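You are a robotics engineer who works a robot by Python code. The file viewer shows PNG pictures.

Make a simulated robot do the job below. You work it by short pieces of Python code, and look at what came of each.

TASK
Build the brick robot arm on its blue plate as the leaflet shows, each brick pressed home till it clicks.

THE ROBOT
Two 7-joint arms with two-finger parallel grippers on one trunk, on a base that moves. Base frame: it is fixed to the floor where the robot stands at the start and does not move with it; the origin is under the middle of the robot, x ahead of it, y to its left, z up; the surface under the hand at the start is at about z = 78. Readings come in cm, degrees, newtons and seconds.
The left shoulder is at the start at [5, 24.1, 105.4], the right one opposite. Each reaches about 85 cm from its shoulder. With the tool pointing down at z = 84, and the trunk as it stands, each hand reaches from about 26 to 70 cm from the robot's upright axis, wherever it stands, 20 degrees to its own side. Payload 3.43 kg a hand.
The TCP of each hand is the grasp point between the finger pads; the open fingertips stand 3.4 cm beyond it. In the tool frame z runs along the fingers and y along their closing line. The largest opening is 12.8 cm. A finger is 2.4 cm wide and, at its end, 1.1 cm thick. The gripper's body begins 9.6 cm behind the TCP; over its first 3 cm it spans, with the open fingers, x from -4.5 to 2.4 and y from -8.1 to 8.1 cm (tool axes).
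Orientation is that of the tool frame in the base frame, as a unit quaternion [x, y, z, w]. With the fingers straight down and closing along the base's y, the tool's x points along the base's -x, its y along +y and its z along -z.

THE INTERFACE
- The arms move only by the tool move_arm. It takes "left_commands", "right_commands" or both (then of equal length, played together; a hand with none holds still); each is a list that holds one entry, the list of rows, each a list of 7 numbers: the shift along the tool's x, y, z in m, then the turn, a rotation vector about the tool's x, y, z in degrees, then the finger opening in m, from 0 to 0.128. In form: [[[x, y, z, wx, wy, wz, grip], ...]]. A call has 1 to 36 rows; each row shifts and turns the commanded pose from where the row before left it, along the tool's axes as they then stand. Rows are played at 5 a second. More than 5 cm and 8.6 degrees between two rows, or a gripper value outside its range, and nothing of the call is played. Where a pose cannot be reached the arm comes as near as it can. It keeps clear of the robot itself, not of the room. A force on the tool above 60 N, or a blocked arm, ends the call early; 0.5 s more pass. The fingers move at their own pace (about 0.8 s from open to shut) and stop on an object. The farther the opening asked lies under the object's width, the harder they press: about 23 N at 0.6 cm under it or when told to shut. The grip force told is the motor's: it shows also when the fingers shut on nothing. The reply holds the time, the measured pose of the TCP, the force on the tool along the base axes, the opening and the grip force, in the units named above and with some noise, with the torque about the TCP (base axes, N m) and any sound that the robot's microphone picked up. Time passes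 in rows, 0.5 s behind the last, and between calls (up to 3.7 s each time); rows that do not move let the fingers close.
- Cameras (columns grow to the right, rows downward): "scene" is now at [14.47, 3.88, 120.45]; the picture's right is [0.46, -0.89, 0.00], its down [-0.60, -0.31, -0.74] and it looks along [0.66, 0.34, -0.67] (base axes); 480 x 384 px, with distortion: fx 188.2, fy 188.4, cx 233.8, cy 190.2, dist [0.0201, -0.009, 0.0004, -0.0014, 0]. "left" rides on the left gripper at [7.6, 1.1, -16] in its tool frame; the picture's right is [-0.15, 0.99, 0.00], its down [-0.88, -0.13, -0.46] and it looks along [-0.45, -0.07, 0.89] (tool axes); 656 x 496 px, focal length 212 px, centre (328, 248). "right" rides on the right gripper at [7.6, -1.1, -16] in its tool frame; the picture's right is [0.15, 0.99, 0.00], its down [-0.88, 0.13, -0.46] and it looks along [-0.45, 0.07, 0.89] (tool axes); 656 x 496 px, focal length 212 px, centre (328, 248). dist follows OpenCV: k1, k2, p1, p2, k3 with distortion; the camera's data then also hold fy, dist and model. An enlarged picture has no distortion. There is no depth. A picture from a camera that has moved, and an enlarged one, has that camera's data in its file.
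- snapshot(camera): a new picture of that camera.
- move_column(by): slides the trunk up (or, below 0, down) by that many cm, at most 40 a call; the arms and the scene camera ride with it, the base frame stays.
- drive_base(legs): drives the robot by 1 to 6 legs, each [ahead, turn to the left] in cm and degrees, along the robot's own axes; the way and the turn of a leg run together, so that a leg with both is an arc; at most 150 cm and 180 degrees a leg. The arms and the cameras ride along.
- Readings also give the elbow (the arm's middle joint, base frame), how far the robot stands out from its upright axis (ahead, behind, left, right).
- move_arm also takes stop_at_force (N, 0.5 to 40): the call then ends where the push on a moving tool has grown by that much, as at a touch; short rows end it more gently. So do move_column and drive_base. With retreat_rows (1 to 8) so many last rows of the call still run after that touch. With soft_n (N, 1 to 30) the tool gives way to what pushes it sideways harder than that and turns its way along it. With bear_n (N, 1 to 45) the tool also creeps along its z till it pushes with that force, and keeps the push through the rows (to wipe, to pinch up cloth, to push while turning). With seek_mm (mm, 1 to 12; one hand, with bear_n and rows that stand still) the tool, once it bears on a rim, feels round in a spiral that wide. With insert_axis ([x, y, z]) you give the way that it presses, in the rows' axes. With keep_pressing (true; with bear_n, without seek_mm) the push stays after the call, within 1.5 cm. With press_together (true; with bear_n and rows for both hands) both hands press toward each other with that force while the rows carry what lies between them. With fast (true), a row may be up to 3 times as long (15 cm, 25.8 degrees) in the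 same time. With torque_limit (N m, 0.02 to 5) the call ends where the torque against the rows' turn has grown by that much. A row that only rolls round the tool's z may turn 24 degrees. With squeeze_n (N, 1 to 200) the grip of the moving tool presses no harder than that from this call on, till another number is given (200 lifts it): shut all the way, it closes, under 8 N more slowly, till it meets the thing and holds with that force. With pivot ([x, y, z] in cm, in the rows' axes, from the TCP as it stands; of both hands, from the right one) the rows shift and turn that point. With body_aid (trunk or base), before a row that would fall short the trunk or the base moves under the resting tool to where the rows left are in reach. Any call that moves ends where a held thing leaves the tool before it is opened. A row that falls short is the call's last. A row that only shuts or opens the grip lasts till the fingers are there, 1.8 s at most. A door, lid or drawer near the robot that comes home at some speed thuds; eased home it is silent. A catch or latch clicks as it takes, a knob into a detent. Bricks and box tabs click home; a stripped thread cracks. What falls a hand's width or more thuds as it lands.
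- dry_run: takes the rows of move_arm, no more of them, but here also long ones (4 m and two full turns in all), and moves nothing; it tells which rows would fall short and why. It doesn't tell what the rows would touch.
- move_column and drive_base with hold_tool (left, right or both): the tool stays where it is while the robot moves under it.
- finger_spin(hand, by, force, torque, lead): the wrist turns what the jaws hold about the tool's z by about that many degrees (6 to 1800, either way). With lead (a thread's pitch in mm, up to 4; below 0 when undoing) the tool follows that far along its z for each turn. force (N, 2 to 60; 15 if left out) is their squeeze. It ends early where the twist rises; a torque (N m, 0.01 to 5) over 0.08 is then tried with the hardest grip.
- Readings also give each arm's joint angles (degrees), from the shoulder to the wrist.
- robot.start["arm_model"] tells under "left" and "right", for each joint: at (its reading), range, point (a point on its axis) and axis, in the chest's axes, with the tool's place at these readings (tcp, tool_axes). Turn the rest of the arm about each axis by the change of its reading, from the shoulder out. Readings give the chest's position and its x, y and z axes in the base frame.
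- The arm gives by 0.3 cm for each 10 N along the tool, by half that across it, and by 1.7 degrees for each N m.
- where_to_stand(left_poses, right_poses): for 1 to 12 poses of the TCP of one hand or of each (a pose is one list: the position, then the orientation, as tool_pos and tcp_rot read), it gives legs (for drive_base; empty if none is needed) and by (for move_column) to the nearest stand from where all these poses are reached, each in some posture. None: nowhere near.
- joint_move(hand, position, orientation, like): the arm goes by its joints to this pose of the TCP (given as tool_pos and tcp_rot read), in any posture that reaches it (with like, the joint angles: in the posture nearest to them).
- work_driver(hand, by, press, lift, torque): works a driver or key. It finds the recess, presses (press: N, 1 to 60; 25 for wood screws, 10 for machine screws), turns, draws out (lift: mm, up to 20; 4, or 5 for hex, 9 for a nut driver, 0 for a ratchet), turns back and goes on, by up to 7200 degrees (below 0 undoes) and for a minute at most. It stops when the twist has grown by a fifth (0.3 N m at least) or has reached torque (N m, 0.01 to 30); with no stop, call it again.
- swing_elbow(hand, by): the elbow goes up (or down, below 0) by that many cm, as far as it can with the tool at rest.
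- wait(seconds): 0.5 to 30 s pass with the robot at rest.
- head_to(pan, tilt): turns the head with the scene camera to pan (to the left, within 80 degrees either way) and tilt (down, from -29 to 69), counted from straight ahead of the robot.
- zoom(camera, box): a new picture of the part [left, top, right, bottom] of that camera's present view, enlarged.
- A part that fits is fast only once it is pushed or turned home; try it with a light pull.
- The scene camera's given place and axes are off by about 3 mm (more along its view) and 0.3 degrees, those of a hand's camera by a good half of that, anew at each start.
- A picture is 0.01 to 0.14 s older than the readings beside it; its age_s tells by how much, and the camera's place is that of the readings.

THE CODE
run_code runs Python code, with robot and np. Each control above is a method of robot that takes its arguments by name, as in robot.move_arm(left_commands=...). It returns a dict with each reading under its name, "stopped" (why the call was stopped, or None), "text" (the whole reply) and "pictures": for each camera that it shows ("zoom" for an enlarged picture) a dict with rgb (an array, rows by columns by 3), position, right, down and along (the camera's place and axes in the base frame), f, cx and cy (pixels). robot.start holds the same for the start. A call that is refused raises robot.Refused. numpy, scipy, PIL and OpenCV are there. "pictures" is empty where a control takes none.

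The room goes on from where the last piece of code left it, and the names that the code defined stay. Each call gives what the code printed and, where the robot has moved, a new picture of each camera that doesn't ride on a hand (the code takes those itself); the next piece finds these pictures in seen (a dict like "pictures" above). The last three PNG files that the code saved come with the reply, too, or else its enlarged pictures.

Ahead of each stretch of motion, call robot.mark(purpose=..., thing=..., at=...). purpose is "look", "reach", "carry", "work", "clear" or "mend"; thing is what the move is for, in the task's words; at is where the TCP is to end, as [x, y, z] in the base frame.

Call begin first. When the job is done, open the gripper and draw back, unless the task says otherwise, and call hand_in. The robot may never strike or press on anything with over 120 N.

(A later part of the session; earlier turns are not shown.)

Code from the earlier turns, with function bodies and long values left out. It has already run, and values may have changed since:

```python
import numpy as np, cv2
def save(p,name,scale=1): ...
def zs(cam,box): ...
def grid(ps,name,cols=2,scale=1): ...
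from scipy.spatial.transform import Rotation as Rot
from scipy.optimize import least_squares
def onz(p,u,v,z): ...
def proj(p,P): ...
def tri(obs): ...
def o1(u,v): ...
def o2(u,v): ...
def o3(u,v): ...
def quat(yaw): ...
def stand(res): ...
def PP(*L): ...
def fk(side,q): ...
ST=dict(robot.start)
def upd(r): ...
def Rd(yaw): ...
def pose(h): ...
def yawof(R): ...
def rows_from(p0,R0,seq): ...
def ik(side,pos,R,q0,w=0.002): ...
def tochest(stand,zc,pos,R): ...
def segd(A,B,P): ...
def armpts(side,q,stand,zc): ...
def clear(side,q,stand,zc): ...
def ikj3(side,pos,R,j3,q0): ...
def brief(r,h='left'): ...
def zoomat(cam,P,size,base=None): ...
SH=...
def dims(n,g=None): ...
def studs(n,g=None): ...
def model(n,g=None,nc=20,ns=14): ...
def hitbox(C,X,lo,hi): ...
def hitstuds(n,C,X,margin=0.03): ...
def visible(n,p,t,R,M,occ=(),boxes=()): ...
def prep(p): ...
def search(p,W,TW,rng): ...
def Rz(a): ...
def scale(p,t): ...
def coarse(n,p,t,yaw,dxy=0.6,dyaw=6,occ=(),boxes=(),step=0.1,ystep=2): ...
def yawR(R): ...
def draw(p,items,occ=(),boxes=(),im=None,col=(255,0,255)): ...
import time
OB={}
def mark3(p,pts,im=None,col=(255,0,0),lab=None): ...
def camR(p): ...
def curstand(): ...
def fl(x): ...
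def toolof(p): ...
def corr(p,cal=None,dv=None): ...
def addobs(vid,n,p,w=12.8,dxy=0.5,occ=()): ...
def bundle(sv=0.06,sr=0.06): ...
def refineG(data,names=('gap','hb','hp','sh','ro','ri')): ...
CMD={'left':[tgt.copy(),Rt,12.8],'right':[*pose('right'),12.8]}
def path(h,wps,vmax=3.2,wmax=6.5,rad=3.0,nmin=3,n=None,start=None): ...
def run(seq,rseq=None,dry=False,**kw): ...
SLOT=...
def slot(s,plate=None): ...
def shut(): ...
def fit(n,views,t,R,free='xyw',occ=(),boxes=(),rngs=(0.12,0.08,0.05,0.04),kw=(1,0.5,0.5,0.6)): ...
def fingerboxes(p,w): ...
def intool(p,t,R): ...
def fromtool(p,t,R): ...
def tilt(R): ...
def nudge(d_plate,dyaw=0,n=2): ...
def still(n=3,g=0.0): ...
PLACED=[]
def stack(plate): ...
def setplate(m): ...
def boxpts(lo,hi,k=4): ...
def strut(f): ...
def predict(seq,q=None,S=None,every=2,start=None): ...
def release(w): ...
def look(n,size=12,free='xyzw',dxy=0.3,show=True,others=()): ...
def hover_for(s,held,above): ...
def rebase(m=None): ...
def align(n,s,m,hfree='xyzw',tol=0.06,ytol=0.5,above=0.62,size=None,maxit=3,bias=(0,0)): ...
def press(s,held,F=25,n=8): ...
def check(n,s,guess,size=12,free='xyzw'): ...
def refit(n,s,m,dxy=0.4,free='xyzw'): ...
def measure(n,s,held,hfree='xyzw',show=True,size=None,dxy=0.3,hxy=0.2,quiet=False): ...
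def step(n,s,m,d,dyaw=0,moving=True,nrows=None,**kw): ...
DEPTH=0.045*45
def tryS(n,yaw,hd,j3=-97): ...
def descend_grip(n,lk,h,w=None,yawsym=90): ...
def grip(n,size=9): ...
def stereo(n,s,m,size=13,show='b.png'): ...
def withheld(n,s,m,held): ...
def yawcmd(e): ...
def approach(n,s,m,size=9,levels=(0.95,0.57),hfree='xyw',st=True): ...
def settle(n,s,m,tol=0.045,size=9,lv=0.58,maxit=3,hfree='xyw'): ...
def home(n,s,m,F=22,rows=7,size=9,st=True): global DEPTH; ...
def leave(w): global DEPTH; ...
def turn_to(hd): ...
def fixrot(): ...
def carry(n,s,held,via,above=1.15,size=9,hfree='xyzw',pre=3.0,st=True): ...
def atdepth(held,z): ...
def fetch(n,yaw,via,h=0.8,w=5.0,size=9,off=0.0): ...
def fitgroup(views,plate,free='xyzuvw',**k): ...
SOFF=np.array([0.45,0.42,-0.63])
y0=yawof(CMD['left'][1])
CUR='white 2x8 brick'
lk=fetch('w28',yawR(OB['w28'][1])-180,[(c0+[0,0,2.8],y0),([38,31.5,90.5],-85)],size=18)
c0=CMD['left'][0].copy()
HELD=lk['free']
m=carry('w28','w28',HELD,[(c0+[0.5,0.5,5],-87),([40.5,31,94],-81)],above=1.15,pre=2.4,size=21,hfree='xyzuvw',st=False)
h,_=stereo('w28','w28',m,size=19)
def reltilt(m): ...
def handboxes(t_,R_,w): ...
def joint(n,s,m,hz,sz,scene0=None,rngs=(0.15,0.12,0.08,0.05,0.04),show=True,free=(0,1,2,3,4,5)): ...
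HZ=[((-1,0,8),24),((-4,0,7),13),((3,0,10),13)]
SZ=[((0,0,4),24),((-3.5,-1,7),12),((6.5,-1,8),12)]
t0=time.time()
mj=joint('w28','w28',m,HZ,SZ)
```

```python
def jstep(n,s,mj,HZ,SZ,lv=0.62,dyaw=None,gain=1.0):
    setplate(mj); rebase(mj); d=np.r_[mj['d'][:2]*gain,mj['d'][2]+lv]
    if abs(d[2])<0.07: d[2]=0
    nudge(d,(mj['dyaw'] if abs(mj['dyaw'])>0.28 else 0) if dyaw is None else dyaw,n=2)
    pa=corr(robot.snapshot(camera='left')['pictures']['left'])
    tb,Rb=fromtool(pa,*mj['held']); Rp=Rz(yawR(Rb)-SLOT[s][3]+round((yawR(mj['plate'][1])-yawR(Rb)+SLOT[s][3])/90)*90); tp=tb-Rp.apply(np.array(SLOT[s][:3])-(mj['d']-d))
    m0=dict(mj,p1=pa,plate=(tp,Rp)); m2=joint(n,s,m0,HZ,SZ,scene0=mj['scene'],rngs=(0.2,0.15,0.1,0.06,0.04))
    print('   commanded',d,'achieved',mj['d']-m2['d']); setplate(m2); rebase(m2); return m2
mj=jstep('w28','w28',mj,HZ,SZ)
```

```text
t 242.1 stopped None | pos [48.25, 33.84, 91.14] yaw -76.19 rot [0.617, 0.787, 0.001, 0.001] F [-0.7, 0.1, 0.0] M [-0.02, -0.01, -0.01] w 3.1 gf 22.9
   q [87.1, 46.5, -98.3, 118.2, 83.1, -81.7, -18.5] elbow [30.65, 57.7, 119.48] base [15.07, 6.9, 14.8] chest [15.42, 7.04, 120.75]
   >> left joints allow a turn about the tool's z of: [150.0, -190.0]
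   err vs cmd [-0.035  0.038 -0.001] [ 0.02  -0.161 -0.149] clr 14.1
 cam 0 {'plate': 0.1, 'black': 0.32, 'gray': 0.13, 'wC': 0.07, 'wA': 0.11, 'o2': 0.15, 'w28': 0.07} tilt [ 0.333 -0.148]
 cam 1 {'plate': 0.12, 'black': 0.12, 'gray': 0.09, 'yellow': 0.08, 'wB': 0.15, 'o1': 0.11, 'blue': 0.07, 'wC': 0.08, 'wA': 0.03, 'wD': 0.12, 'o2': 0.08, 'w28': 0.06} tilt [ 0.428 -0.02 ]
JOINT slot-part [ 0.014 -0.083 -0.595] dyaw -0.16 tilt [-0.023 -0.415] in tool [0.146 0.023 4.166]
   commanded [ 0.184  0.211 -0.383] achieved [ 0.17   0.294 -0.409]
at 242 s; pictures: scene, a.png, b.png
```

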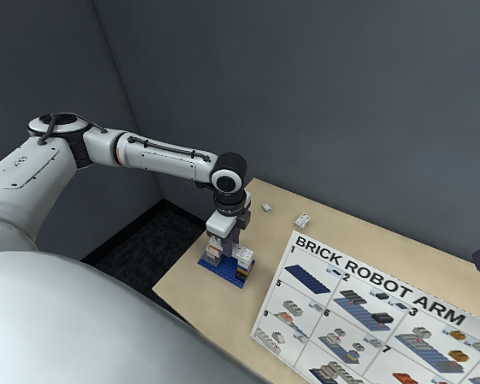

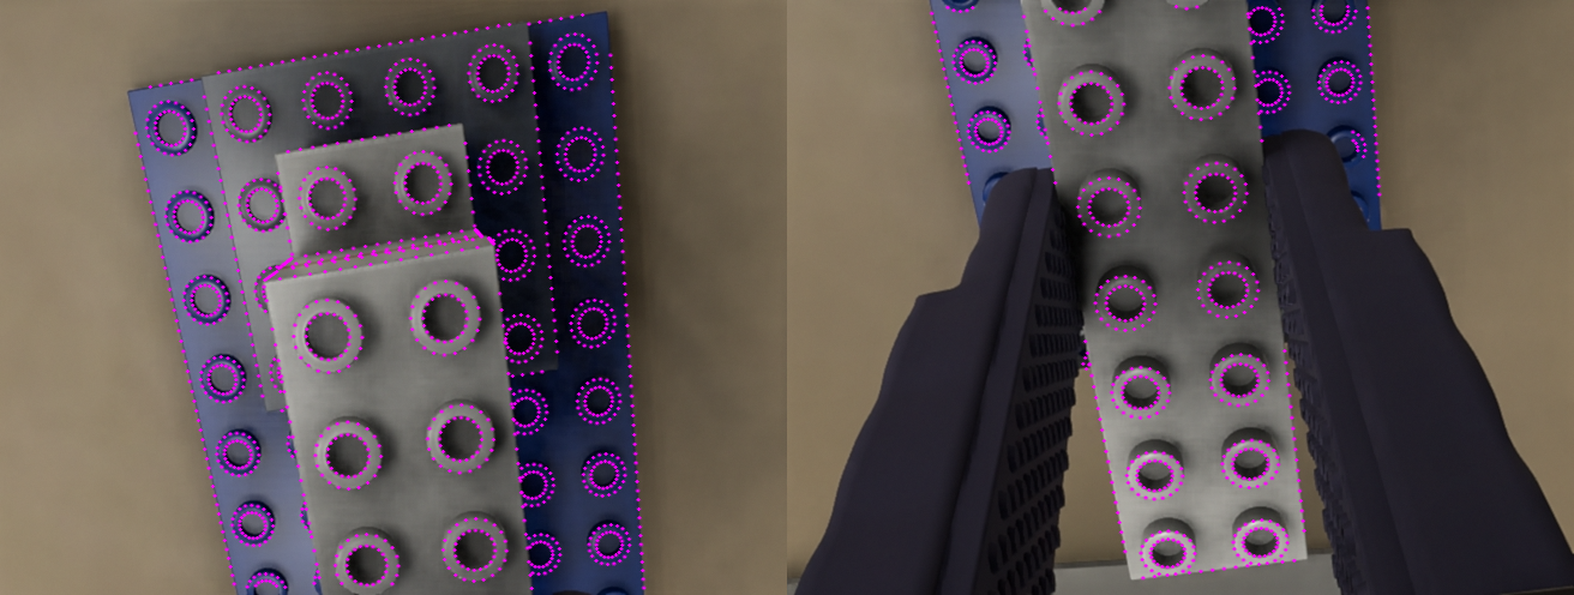

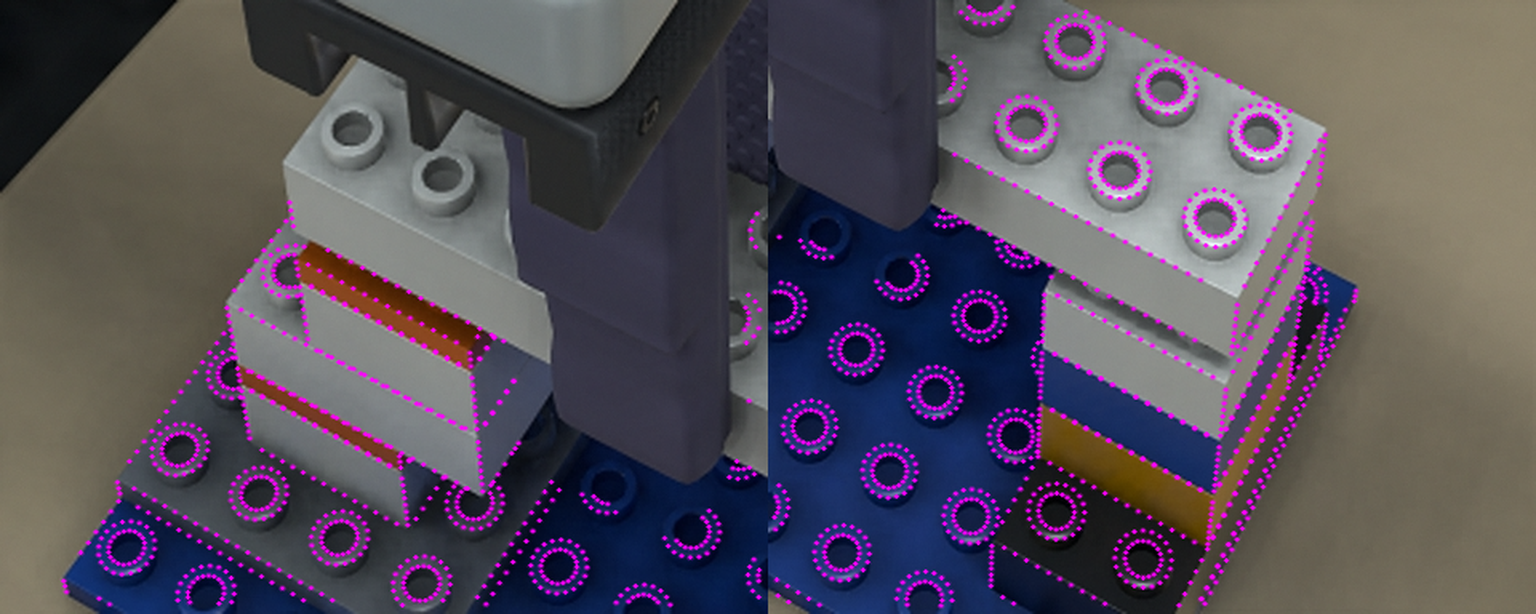

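```python
def jhome(n,s,mj,HZ,SZ,F,rows):
    global DEPTH
    r=press(s,mj['held'],F,rows); click='click' in r['text']
    pa=corr(robot.snapshot(camera='left')['pictures']['left'])
    tb,Rb=fromtool(pa,*mj['held']); Rp=Rz(yawR(Rb)-SLOT[s][3]+round((yawR(mj['plate'][1])-yawR(Rb)+SLOT[s][3])/90)*90); tp=tb-Rp.apply(np.array(SLOT[s][:3])+[0,0,0 if click else 0.4])
    m2=joint(n,s,dict(mj,p1=pa,plate=(tp,Rp)),HZ,SZ,rngs=(0.2,0.15,0.1,0.06,0.04)); setplate(m2); rebase(m2)
    DEPTH=0.044*r['left_wrist_force'][2]; CMD['left'][0]=CMD['left'][0]-[0,0,DEPTH]
    return m2,click
for i in range(2):
    if np.hypot(*mj['d'][:2])<0.05: break
    mj=jstep('w28','w28',mj,HZ,SZ,gain=0.9)
if np.hypot(*mj['d'][:2])<0.05: mj,click=jhome('w28','w28',mj,HZ,SZ,26,9)
```

```text
t 242.6 stopped None | pos [48.24, 33.82, 91.17] yaw -76.19 rot [0.617, 0.787, 0.001, 0.001] F [0.7, -1.5, 0.2] M [0.03, 0.01, -0.02] w 3.1 gf 23.2
   q [87.1, 46.5, -98.3, 118.2, 83.2, -81.8, -18.4] elbow [30.65, 57.7, 119.48] base [15.07, 6.9, 14.8] chest [15.42, 7.04, 120.75]
   >> left joints allow a turn about the tool's z of: [150.0, -190.0]
   err vs cmd [-0.015 -0.017 -0.028] [ 0.02  -0.161 -0.149] clr 14.1
 cam 0 {'plate': 0.1, 'gray': 0.13, 'wC': 0.08, 'wA': 0.14, 'o2': 0.21, 'w28': 0.07} tilt [ 0.332 -0.095]
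 cam 1 {'plate': 0.12, 'black': 0.12, 'gray': 0.09, 'yellow': 0.09, 'wB': 0.15, 'o1': 0.1, 'blue': 0.06, 'wC': 0.07, 'wA': 0.04, 'wD': 0.11, 'o2': 0.09, 'w28': 0.05} tilt [0.419 0.006]
JOINT slot-part [-0.008 -0.063 -0.642] dyaw -0.17 tilt [ 0.015 -0.413] in tool [0.15  0.024 4.158]
   commanded [ 0.012 -0.075  0.   ] achieved [ 0.022 -0.02   0.048]
t 243.1 stopped None | pos [48.16, 33.87, 91.21] yaw -76.19 rot [0.617, 0.787, 0.001, 0.001] F [0.0, 0.1, -0.5] M [-0.01, 0.01, -0.01] w 3.1 gf 23.4
   q [87.1, 46.7, -98.3, 118.5, 83.1, -81.8, -18.3] elbow [30.62, 57.92, 119.25] base [15.07, 6.9, 14.8] chest [15.42, 7.04, 120.75]
   >> left joints allow a turn about the tool's z of: [150.0, -190.0]
   err vs cmd [-0.098  0.026 -0.024] [ 0.02  -0.161 -0.149] clr 14.1
 cam 0 {'plate': 0.11, 'black': 0.46, 'gray': 0.13, 'wC': 0.08, 'wA': 0.14, 'o2': 0.11, 'w28': 0.07} tilt [ 0.201 -0.119]
 cam 1 {'plate': 0.12, 'black': 0.12, 'gray': 0.1, 'yellow': 0.08, 'wB': 0.19, 'o1': 0.13, 'blue': 0.06, 'wC': 0.08, 'wA': 0.04, 'wD': 0.1, 'o2': 0.09, 'w28': 0.06} tilt [0.402 0.005]
JOINT slot-part [ 0.035  0.052 -0.64 ] dyaw -0.18 tilt [-0.02  -0.484] in tool [0.146 0.024 4.168]
   commanded [-0.008 -0.057  0.   ] achieved [-0.043 -0.115 -0.003]
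at 243 s; pictures: scene, a.png, b.png
```

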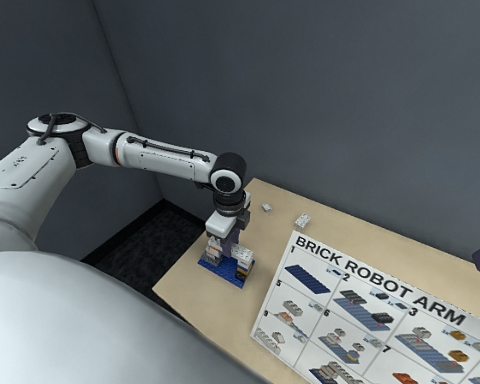

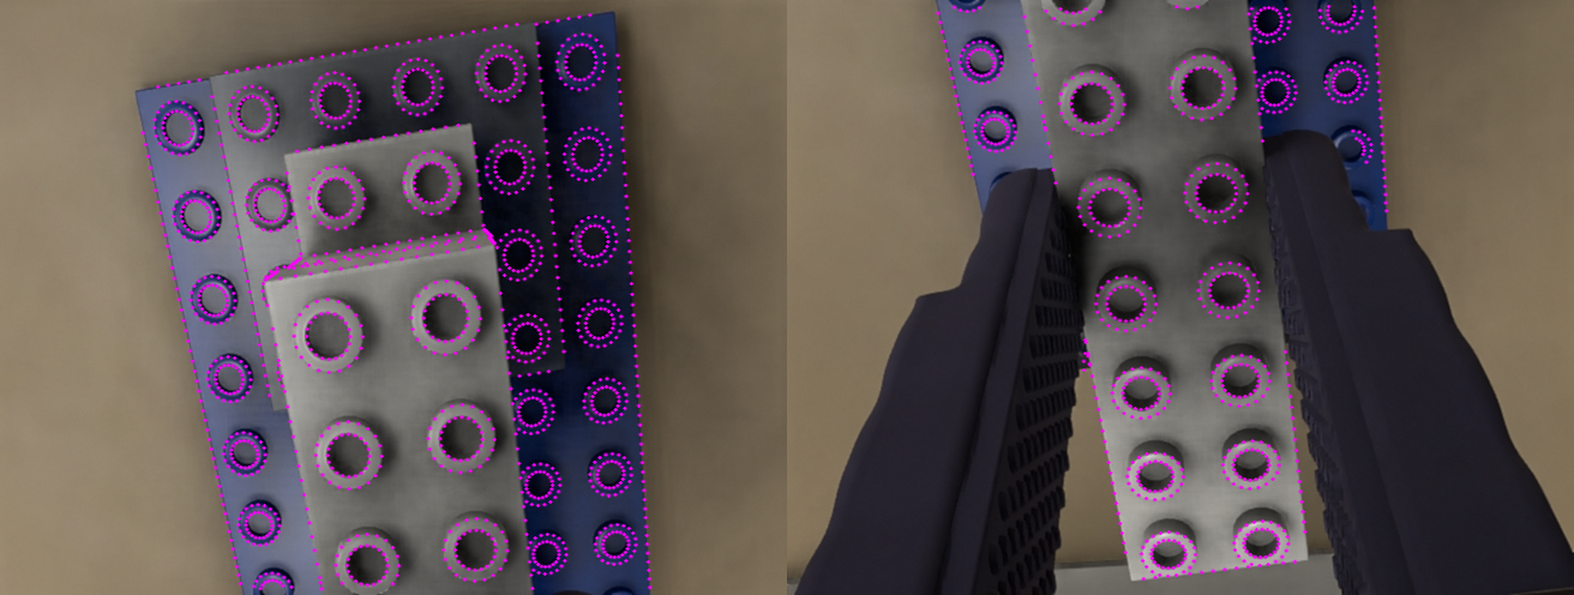

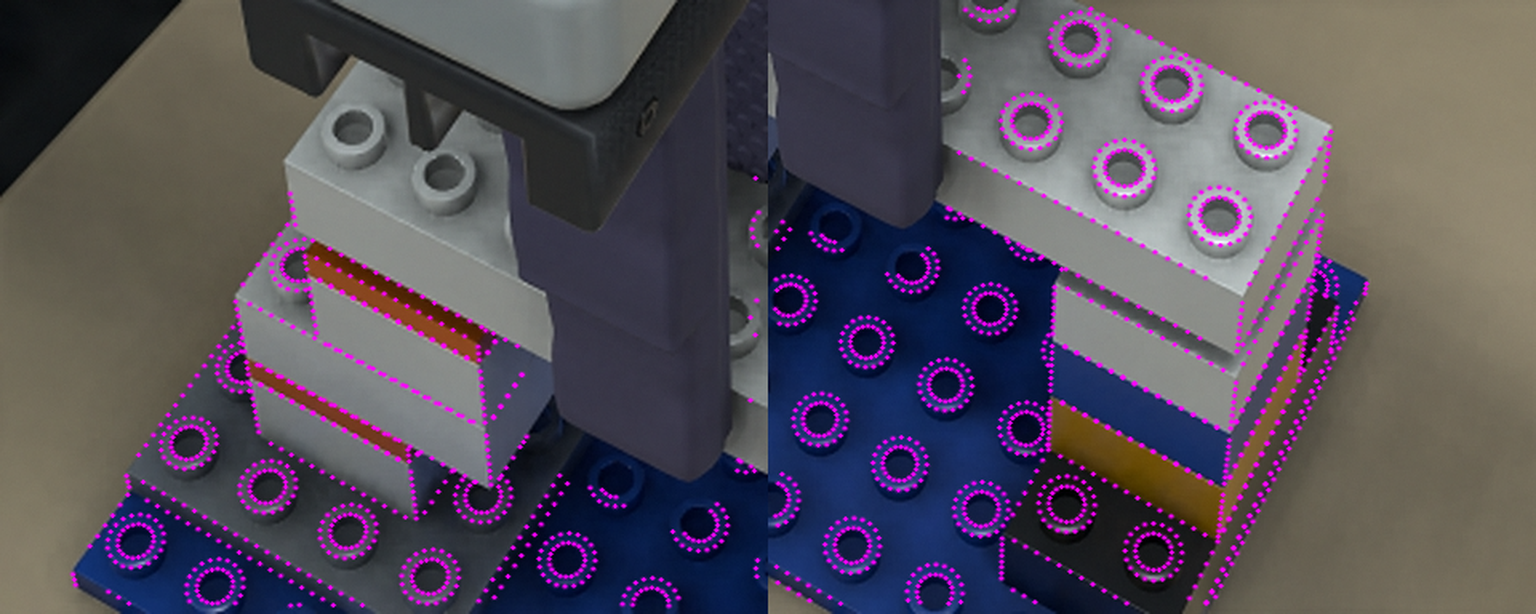

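```python
mj,click=jhome('w28','w28',mj,HZ,SZ,26,9)
```

```text
t 245.1 stopped None | pos [48.21, 33.89, 90.73] yaw -76.19 rot [0.617, 0.787, 0.002, -0.001] F [-4.0, 1.7, 28.0] M [0.07, 0.24, -0.03] w 3.1 gf 22.3
   q [86.3, 46.2, -98.5, 117.9, 82.3, -81.4, -18.5] elbow [31.09, 57.58, 118.98] base [15.07, 6.91, 14.8] chest [15.11, 7.0, 120.6]
   >> left joints allow a turn about the tool's z of: [150.0, -190.0]
   mean force [-3.05, 0.54, 20.01]
 cam 0 {'plate': 0.11, 'black': 0.3, 'gray': 0.14, 'wC': 0.09, 'wA': 0.2, 'o2': 0.33, 'w28': 0.07} tilt [ 0.218 -0.19 ]
 cam 1 {'plate': 0.12, 'black': 0.08, 'gray': 0.1, 'yellow': 0.08, 'wB': 0.15, 'o1': 0.12, 'blue': 0.08, 'wC': 0.07, 'wA': 0.06, 'wD': 0.09, 'o2': 0.14, 'w28': 0.07} tilt [ 0.391 -0.215]
JOINT slot-part [ 0.017  0.031 -0.199] dyaw -0.34 tilt [ 1.761 -0.414] in tool [0.187 0.024 4.12 ]
at 245 s; pictures: scene, a.png, b.png
```

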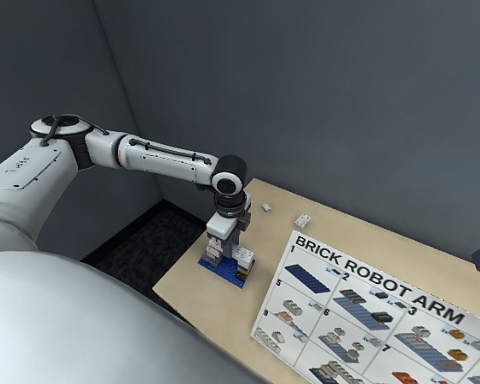

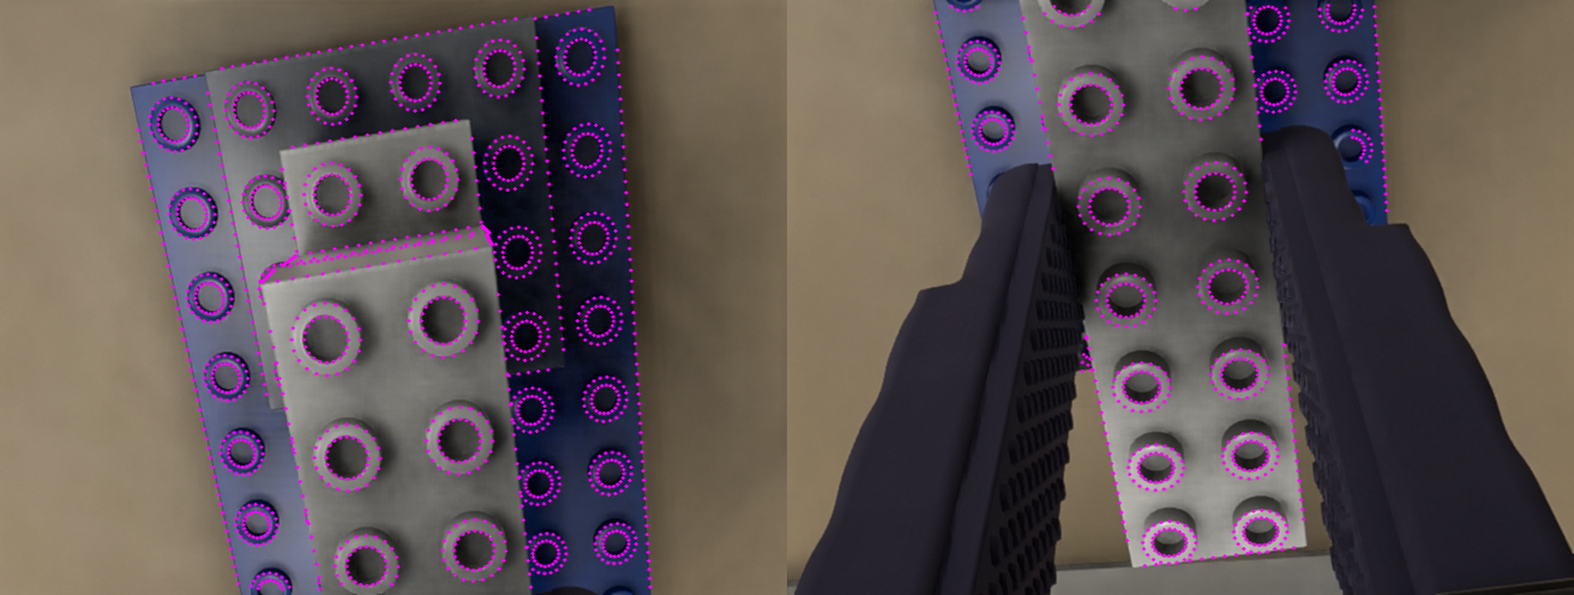

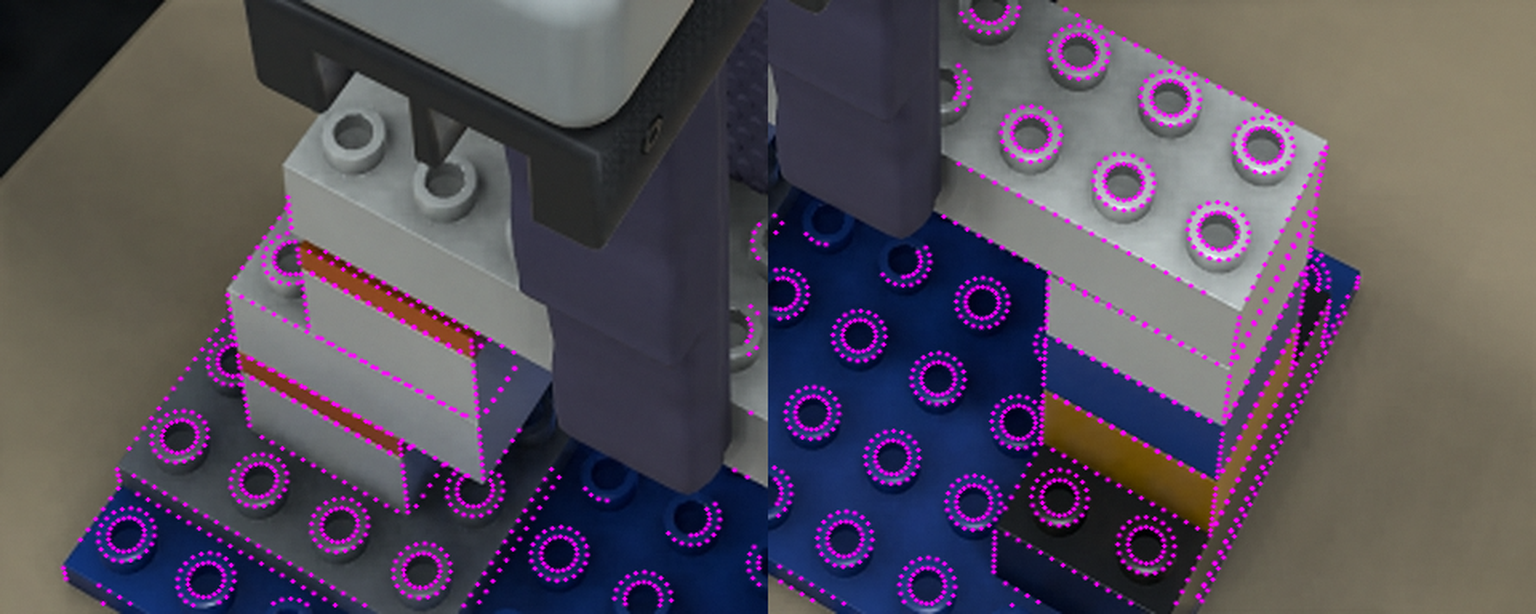

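```python
ts,Rs=slot('w28')
print(ts, SLOT)
a=zoomat('scene',ts+[0,0,0],20); b=zoomat('left',ts+[0,0,0],20)
save(a,'a.png',2); save(b,'b.png',1)
print(ST['text'])
```

```text
[48.305 34.073 86.335] {'gray': (-4.8, 0, 0.64, 0), 'black': (6.4, 0, 0.64, 90), 'w1': (-4.8, 0, 1.28, 0), 'yellow': (6.4, 0, 2.56, 0), 'oa': (-4.8, 0, 3.2, 0), 'blue': (6.4, 0, 4.4799999999999995, 0), 'wC': (-4.0, 0, 3.84, 0), 'w2': (-3.2, 0, 5.76, 0), 'w3': (6.4, 0, 6.3999999999999995, 0), 'ob': (-3.2, 0, 7.68, 0), 'w28': (1.6, 0, 8.32, 0), 'slope': (6.4, 0, 10.24, 0)}
time_s: 0.0
left_tool_pos: [42.88, 43.59, 104.76]
left_tcp_rot: [-0.001, 1.0, -0.001, 0.0]
left_wrist_force: [1.1, 0.2, -0.6]
left_moment: [-0.03, 0.0, -0.01]
left_width: 12.79
left_gripper_force: 0.0
left_joint angles: [-21.5, 126.6, 31.9, 83.1, 123.2, -98.6, 12.7]
left_elbow: [13.97, 48.18, 122.9]
right_tool_pos: [43.86, 3.93, 103.55]
right_tcp_rot: [0.0, 1.0, 0.0, -0.001]
right_wrist_force: [0.1, 0.2, -0.3]
right_moment: [0.0, 0.02, 0.02]
right_width: 12.77
right_gripper_force: 0.0
right_joint angles: [105.2, -1.1, -68.2, 68.7, 97.3, -115.2, 74.4]
right_elbow: [34.94, -21.46, 114.29]
trunk travel left (down, up): [-22.5, 17.6]
robot x, y, heading: [0.07, -0.24, -0.0]
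stands out: [48.4, 28.0, 55.3, 29.7]
chest position: [0.05, -0.02, 105.32]
chest axes: [[1.0, 0.0, 0.0], [0.0, 1.0, 0.0], [0.0, 0.0, 1.0]]
head pan, tilt: [27.4, 42.4]
at 245 s; pictures: a.png, b.png
```

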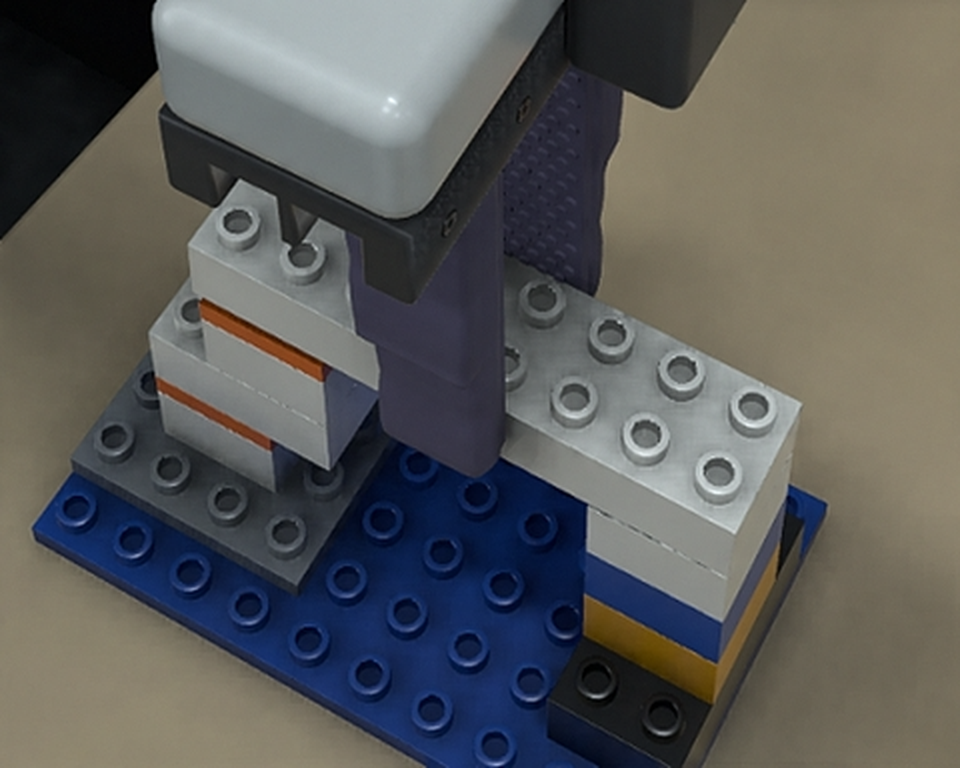

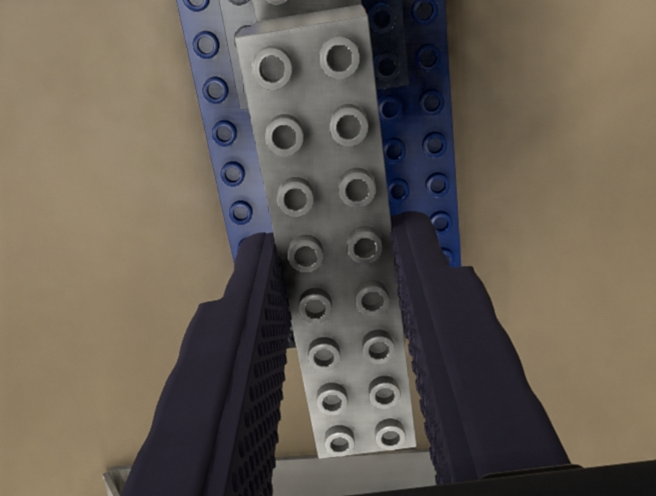

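```python
tp,Rp=OB['plate']
a=zoomat('scene',tp+Rp.apply([-3.2,-1.6,8.3]),7); b=zoomat('scene',tp+Rp.apply([6.8,-1.0,8.3]),7)
save(a,'a.png',2); save(b,'b.png',2)
print(mj['d'] if 'd' in mj else mj.keys(), mj['held'][0], mj['held'][1].as_rotvec(degrees=True))
print(ST['left_tool_pos'],ST['left_wrist_force'],ST['left_moment'],ST['left_gripper_force'],ST['left_width'])
```

```text
[ 0.017  0.031 -0.199] [0.187 0.024 4.12 ] [179.905   0.009  -3.085]
[48.21, 33.89, 90.73] [-4.0, 1.7, 28.0] [0.07, 0.24, -0.03] 22.3 3.1
at 245 s; pictures: a.png, b.png
```

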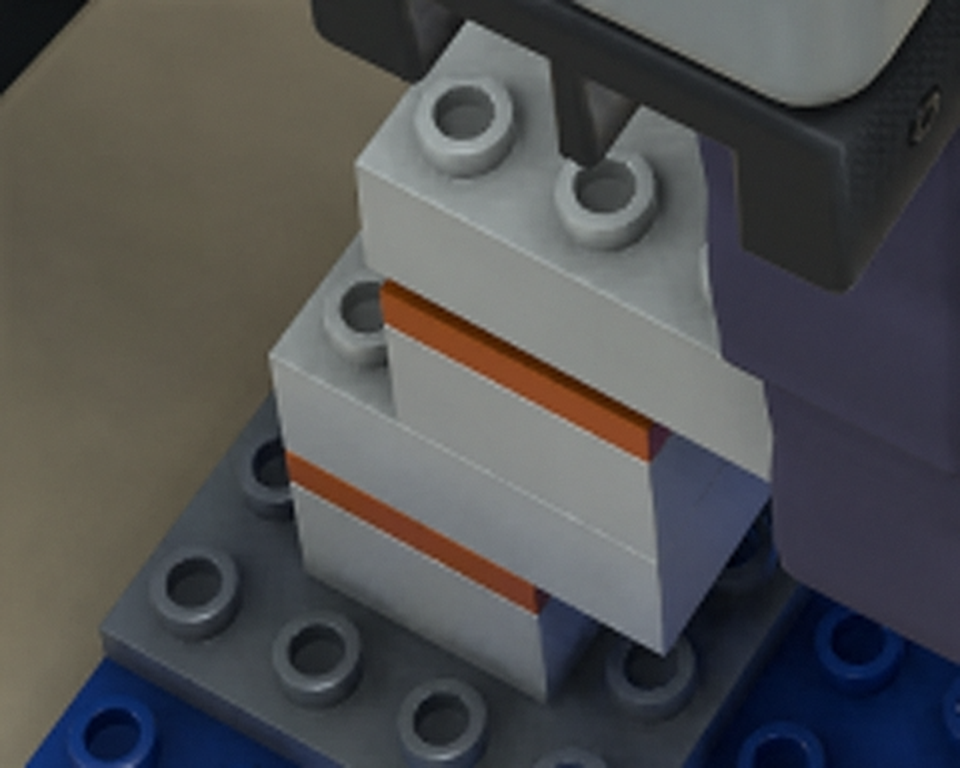

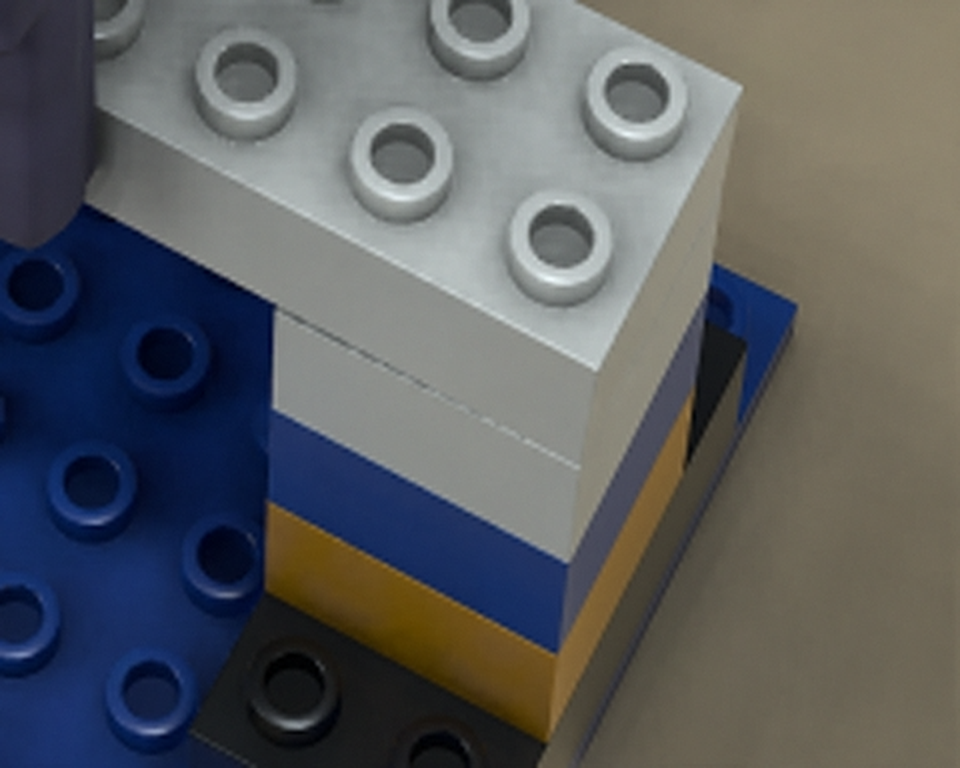

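```python
print(CUR)
R=CMD['left'][1]
c0=leave(4.6)
tp,Rp=OB['plate']
top=tp+Rp.apply([0.0,0,8.32+1.92+0.45+0.25+3.4])
print(c0,top)
e=top+[0,0,0.55]
seq=path('left',[(c0+[0,0,2.6],R,4.6),(e+[0,0,0.35],R,4.6)],rad=0.8,n=5)+[(e+[0,0,0.35],R,0.0)]+[(e,R,0.0)]
for p,_,g in seq: print(p,g)
robot.mark(purpose='reach',thing=CUR,at=fl(e))
r=run(seq)
a=zoomat('scene',tp+Rp.apply([1.6,0,9.3]),18); b=zoomat('left',tp+Rp.apply([1.6,0,9.3]),18)
save(a,'a.png',2); save(b,'b.png',1)
```

```text
white 2x8 brick
t 246.8 stopped None | pos [48.36, 33.97, 90.83] yaw -76.03 rot [0.616, 0.788, 0.0, 0.001] F [0.8, -0.7, 0.1] M [0.03, 0.03, -0.02] w 4.57 gf 0.1
   q [86.3, 46.4, -98.3, 118.1, 82.4, -81.6, -18.4] elbow [30.46, 58.02, 119.07] base [15.07, 6.9, 14.8] chest [15.31, 7.09, 120.65]
   >> left joints allow a turn about the tool's z of: [150.0, -190.0]
[48.261 33.876 90.726] [47.934 35.63  92.355]
[48.261 33.876 90.169] 4.6
[48.261 33.876 91.688] 4.6
[48.193 34.24  93.226] 4.6
[48.005 35.248 93.27 ] 4.6
[47.934 35.63  93.255] 4.6
[47.934 35.63  93.255] 0.0
[47.934 35.63  92.905] 0.0
t 249.4 stopped None | pos [47.8, 35.77, 92.95] yaw -76.03 rot [0.616, 0.788, -0.002, 0.001] F [-0.1, -0.5, 0.7] M [-0.05, 0.01, -0.02] w 0.0 gf 17.3
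   q [88.2, 50.3, -96.1, 119.1, 85.6, -83.8, -21.8] elbow [28.91, 58.9, 119.86] base [15.07, 6.9, 14.8] chest [15.31, 7.08, 120.65]
   >> left joints allow a turn about the tool's z of: [150.0, -190.0]
   err vs cmd [-0.134  0.14   0.045] [-0.251  0.051  0.012] clr 16.0
at 249 s; pictures: scene, a.png, b.png
```

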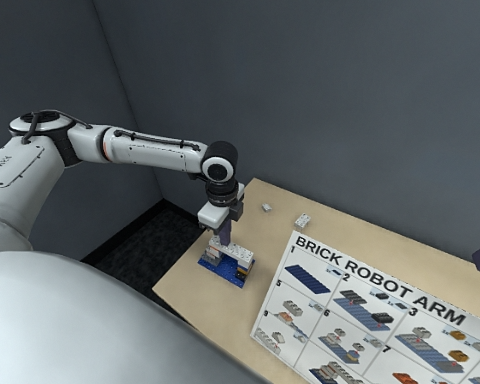

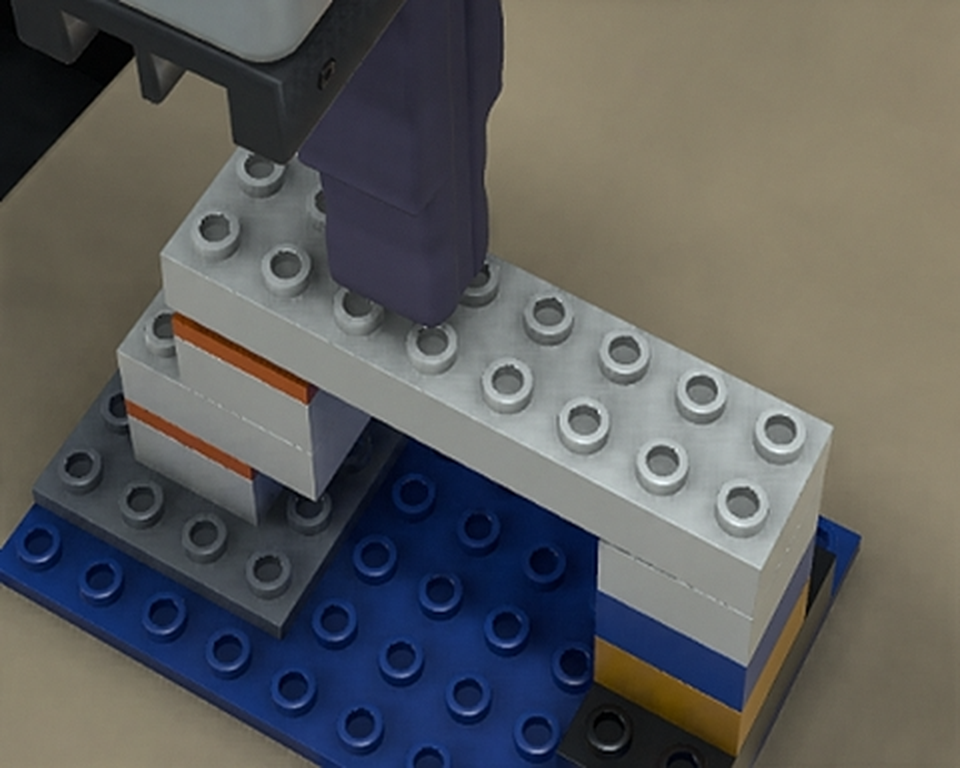

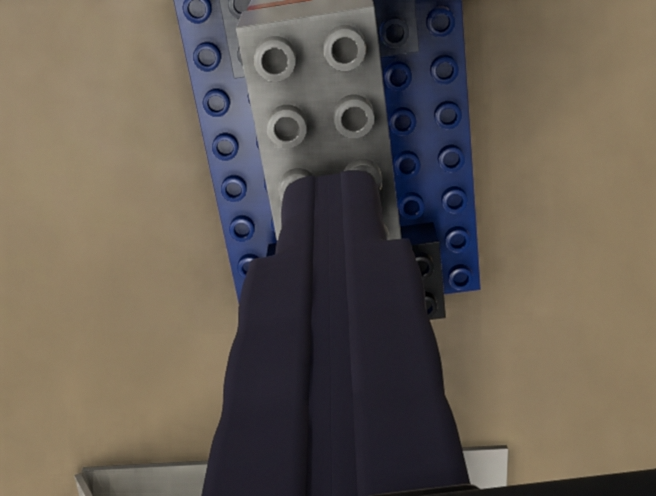

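```python
robot.mark(purpose='work',thing=CUR,at=fl(top-[0,0,0.25]))
r=upd(robot.move_arm(left_commands=still(9),bear_n=42)); brief(r); print(r.get('left_mean force')); print([l for l in r['text'].split('\n') if 'heard' in l or 'click' in l])
a=zoomat('scene',tp+Rp.apply([-3.2,-1.6,8.3]),7); b=zoomat('scene',tp+Rp.apply([6.8,-1.0,8.3]),7)
save(a,'a.png',2); save(b,'b.png',2)
```

```text
t 251.4 stopped None | pos [47.91, 35.66, 92.09] yaw -76.19 rot [0.617, 0.787, 0.0, 0.002] F [-5.3, 6.4, 39.7] M [0.07, 0.33, -0.05] w 0.0 gf 16.8
   q [86.7, 49.9, -96.4, 118.4, 83.9, -83.1, -22.0] elbow [29.04, 59.0, 119.14] base [15.07, 6.91, 14.8] chest [15.03, 7.02, 120.72]
   >> left joints allow a turn about the tool's z of: [150.0, -190.0] | heard: click
[-3.88, 4.29, 28.01]
['heard: click']
at 251 s; pictures: scene, a.png, b.png
```

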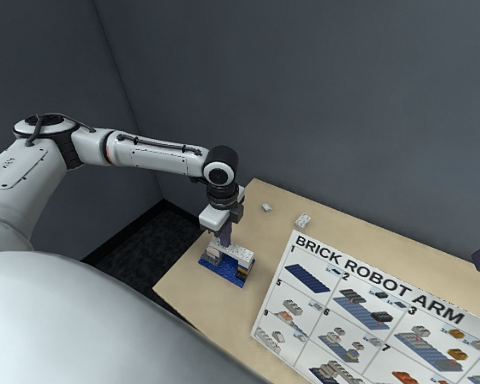

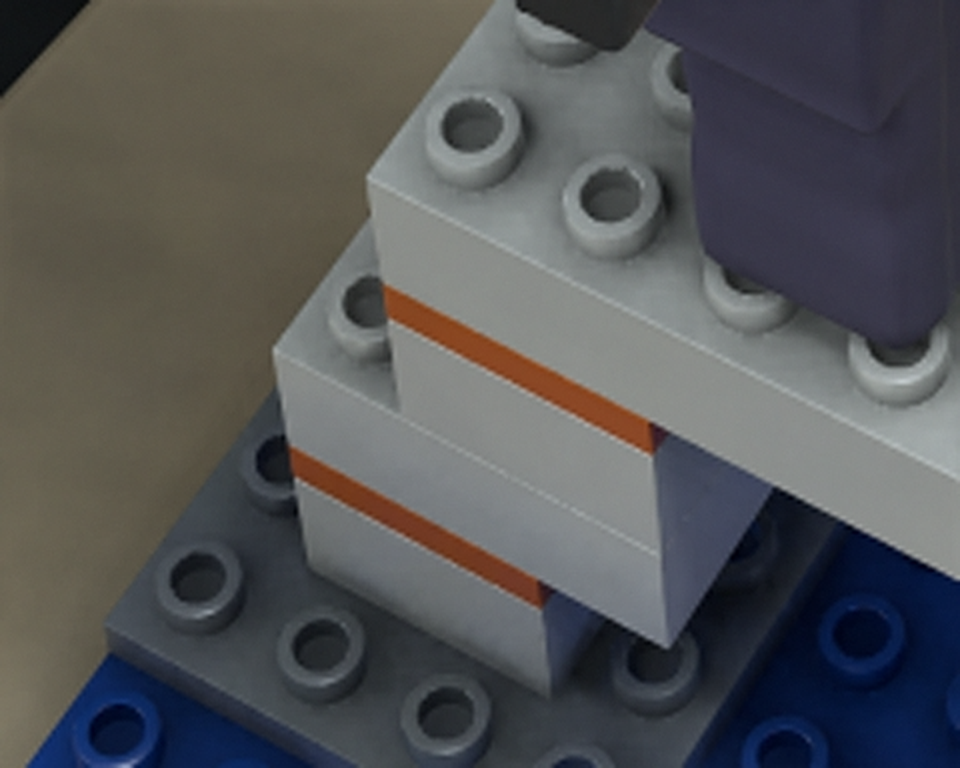

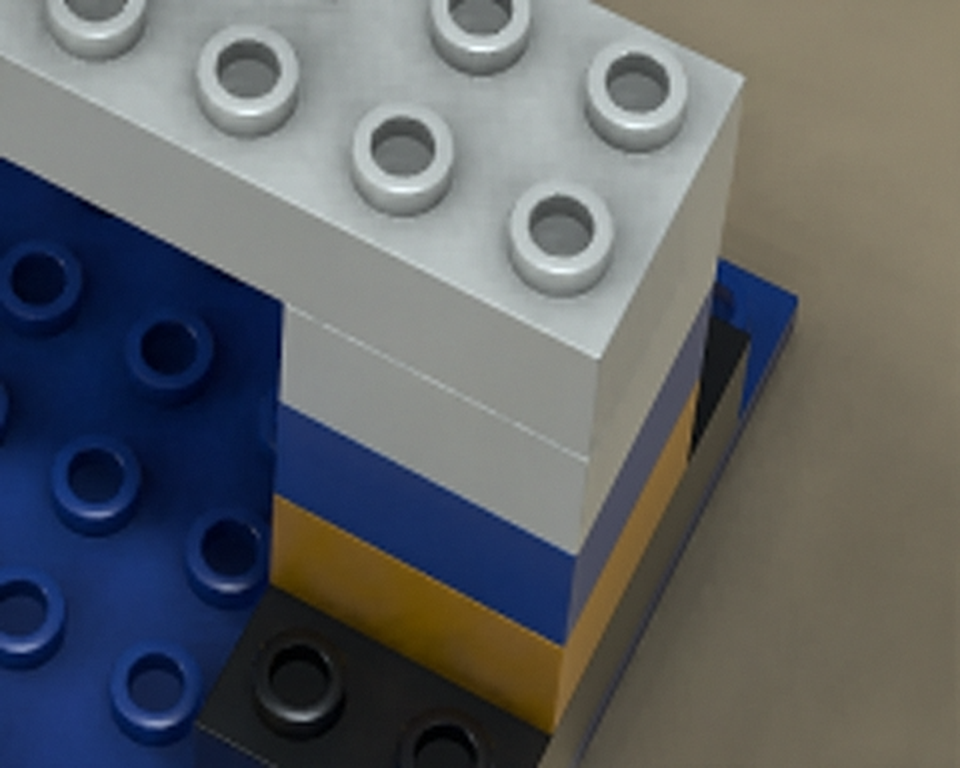

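```python
PLACED.append(('w28','w28')); print(PLACED)
rebase(); DEPTH=0.044*r['left_wrist_force'][2]; CMD['left'][0]=CMD['left'][0]-[0,0,DEPTH]; print(CMD['left'][0],DEPTH)
a=zoomat('scene',OB['slope'][0]+[0,0,1],9); save(a,'a.png',2)
b=zoomat('right',np.array([45,-5,88.]),60); save(b,'b.png',1)
c=robot.snapshot(camera='scene')['pictures']['scene']; save(c,'c.png',2)
import glob; print(sorted(glob.glob('*.png')))
```

```text
[('black', 'black'), ('gray', 'gray'), ('yellow', 'yellow'), ('wB', 'w1'), ('o1', 'oa'), ('blue', 'blue'), ('wC', 'wC'), ('wA', 'w2'), ('wD', 'w3'), ('o2', 'ob'), ('w28', 'w28')]
[47.91  35.66  90.343] 1.7468000000000001
['a.png', 'b.png', 'c.png']
at 251 s; pictures: a.png, b.png, c.png
```

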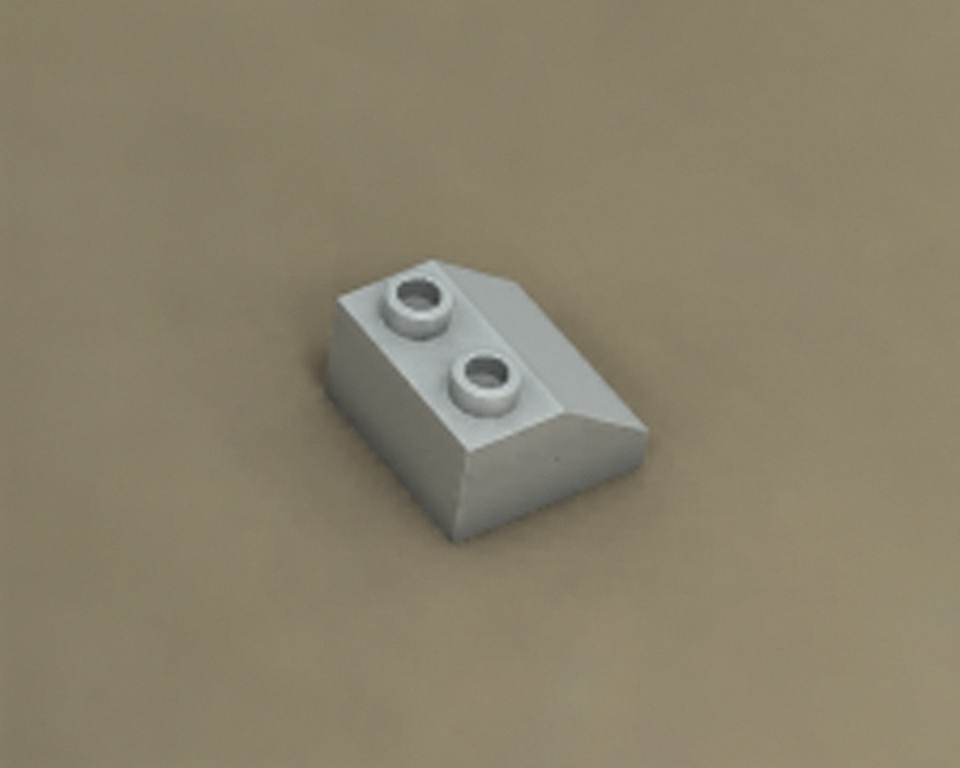

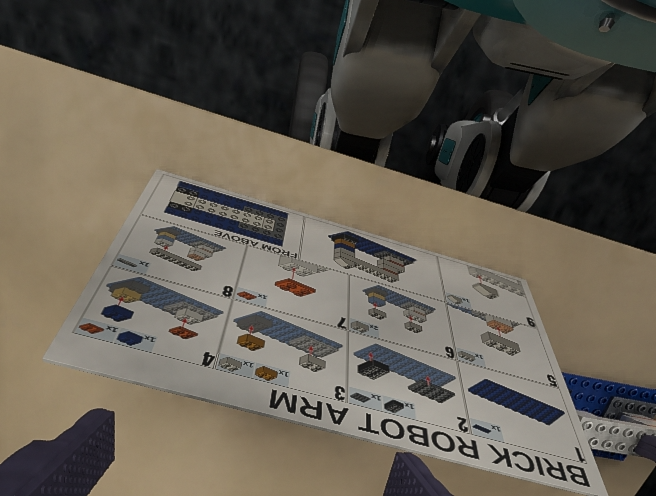

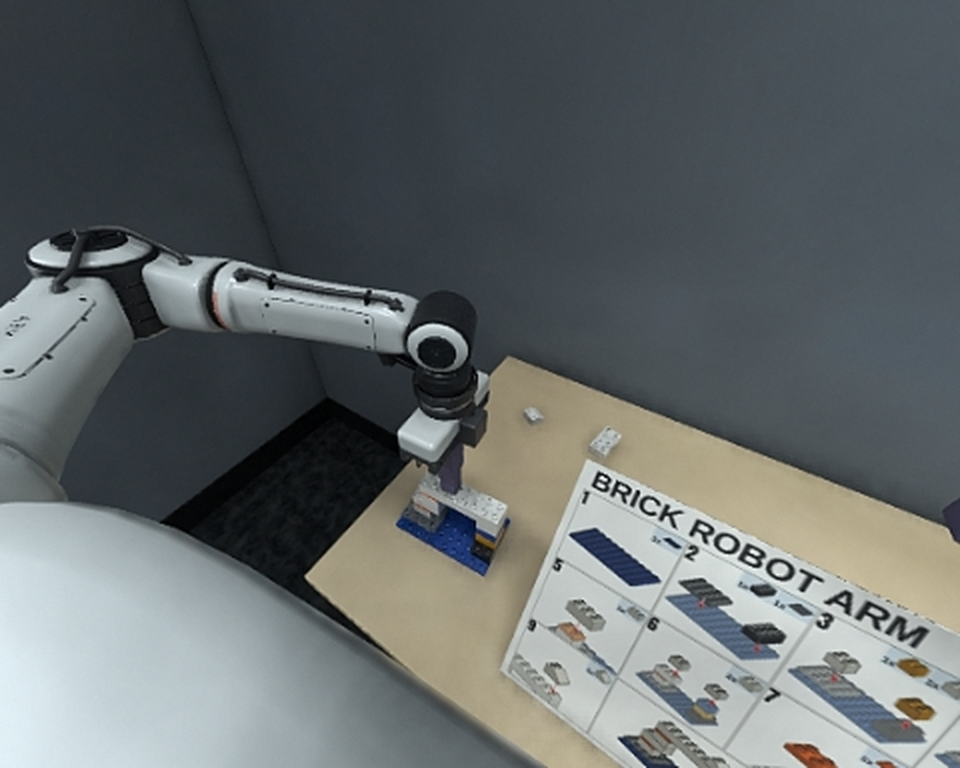

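```python
a=zs('scene',[248,305,312,369]); save(a,'a.png',2)
b=zs('right',[300,205,440,305]); 
import cv2
from PIL import Image
Image.fromarray(np.ascontiguousarray(b['rgb'][::-1,::-1])).resize((1312,992),Image.LANCZOS).save('b.png')
c=zs('right',[150,160,300,270]); Image.fromarray(np.ascontiguousarray(c['rgb'][::-1,::-1])).resize((1312,992),Image.LANCZOS).save('c.png')
```

```text
at 251 s; pictures: a.png, b.png, c.png
```

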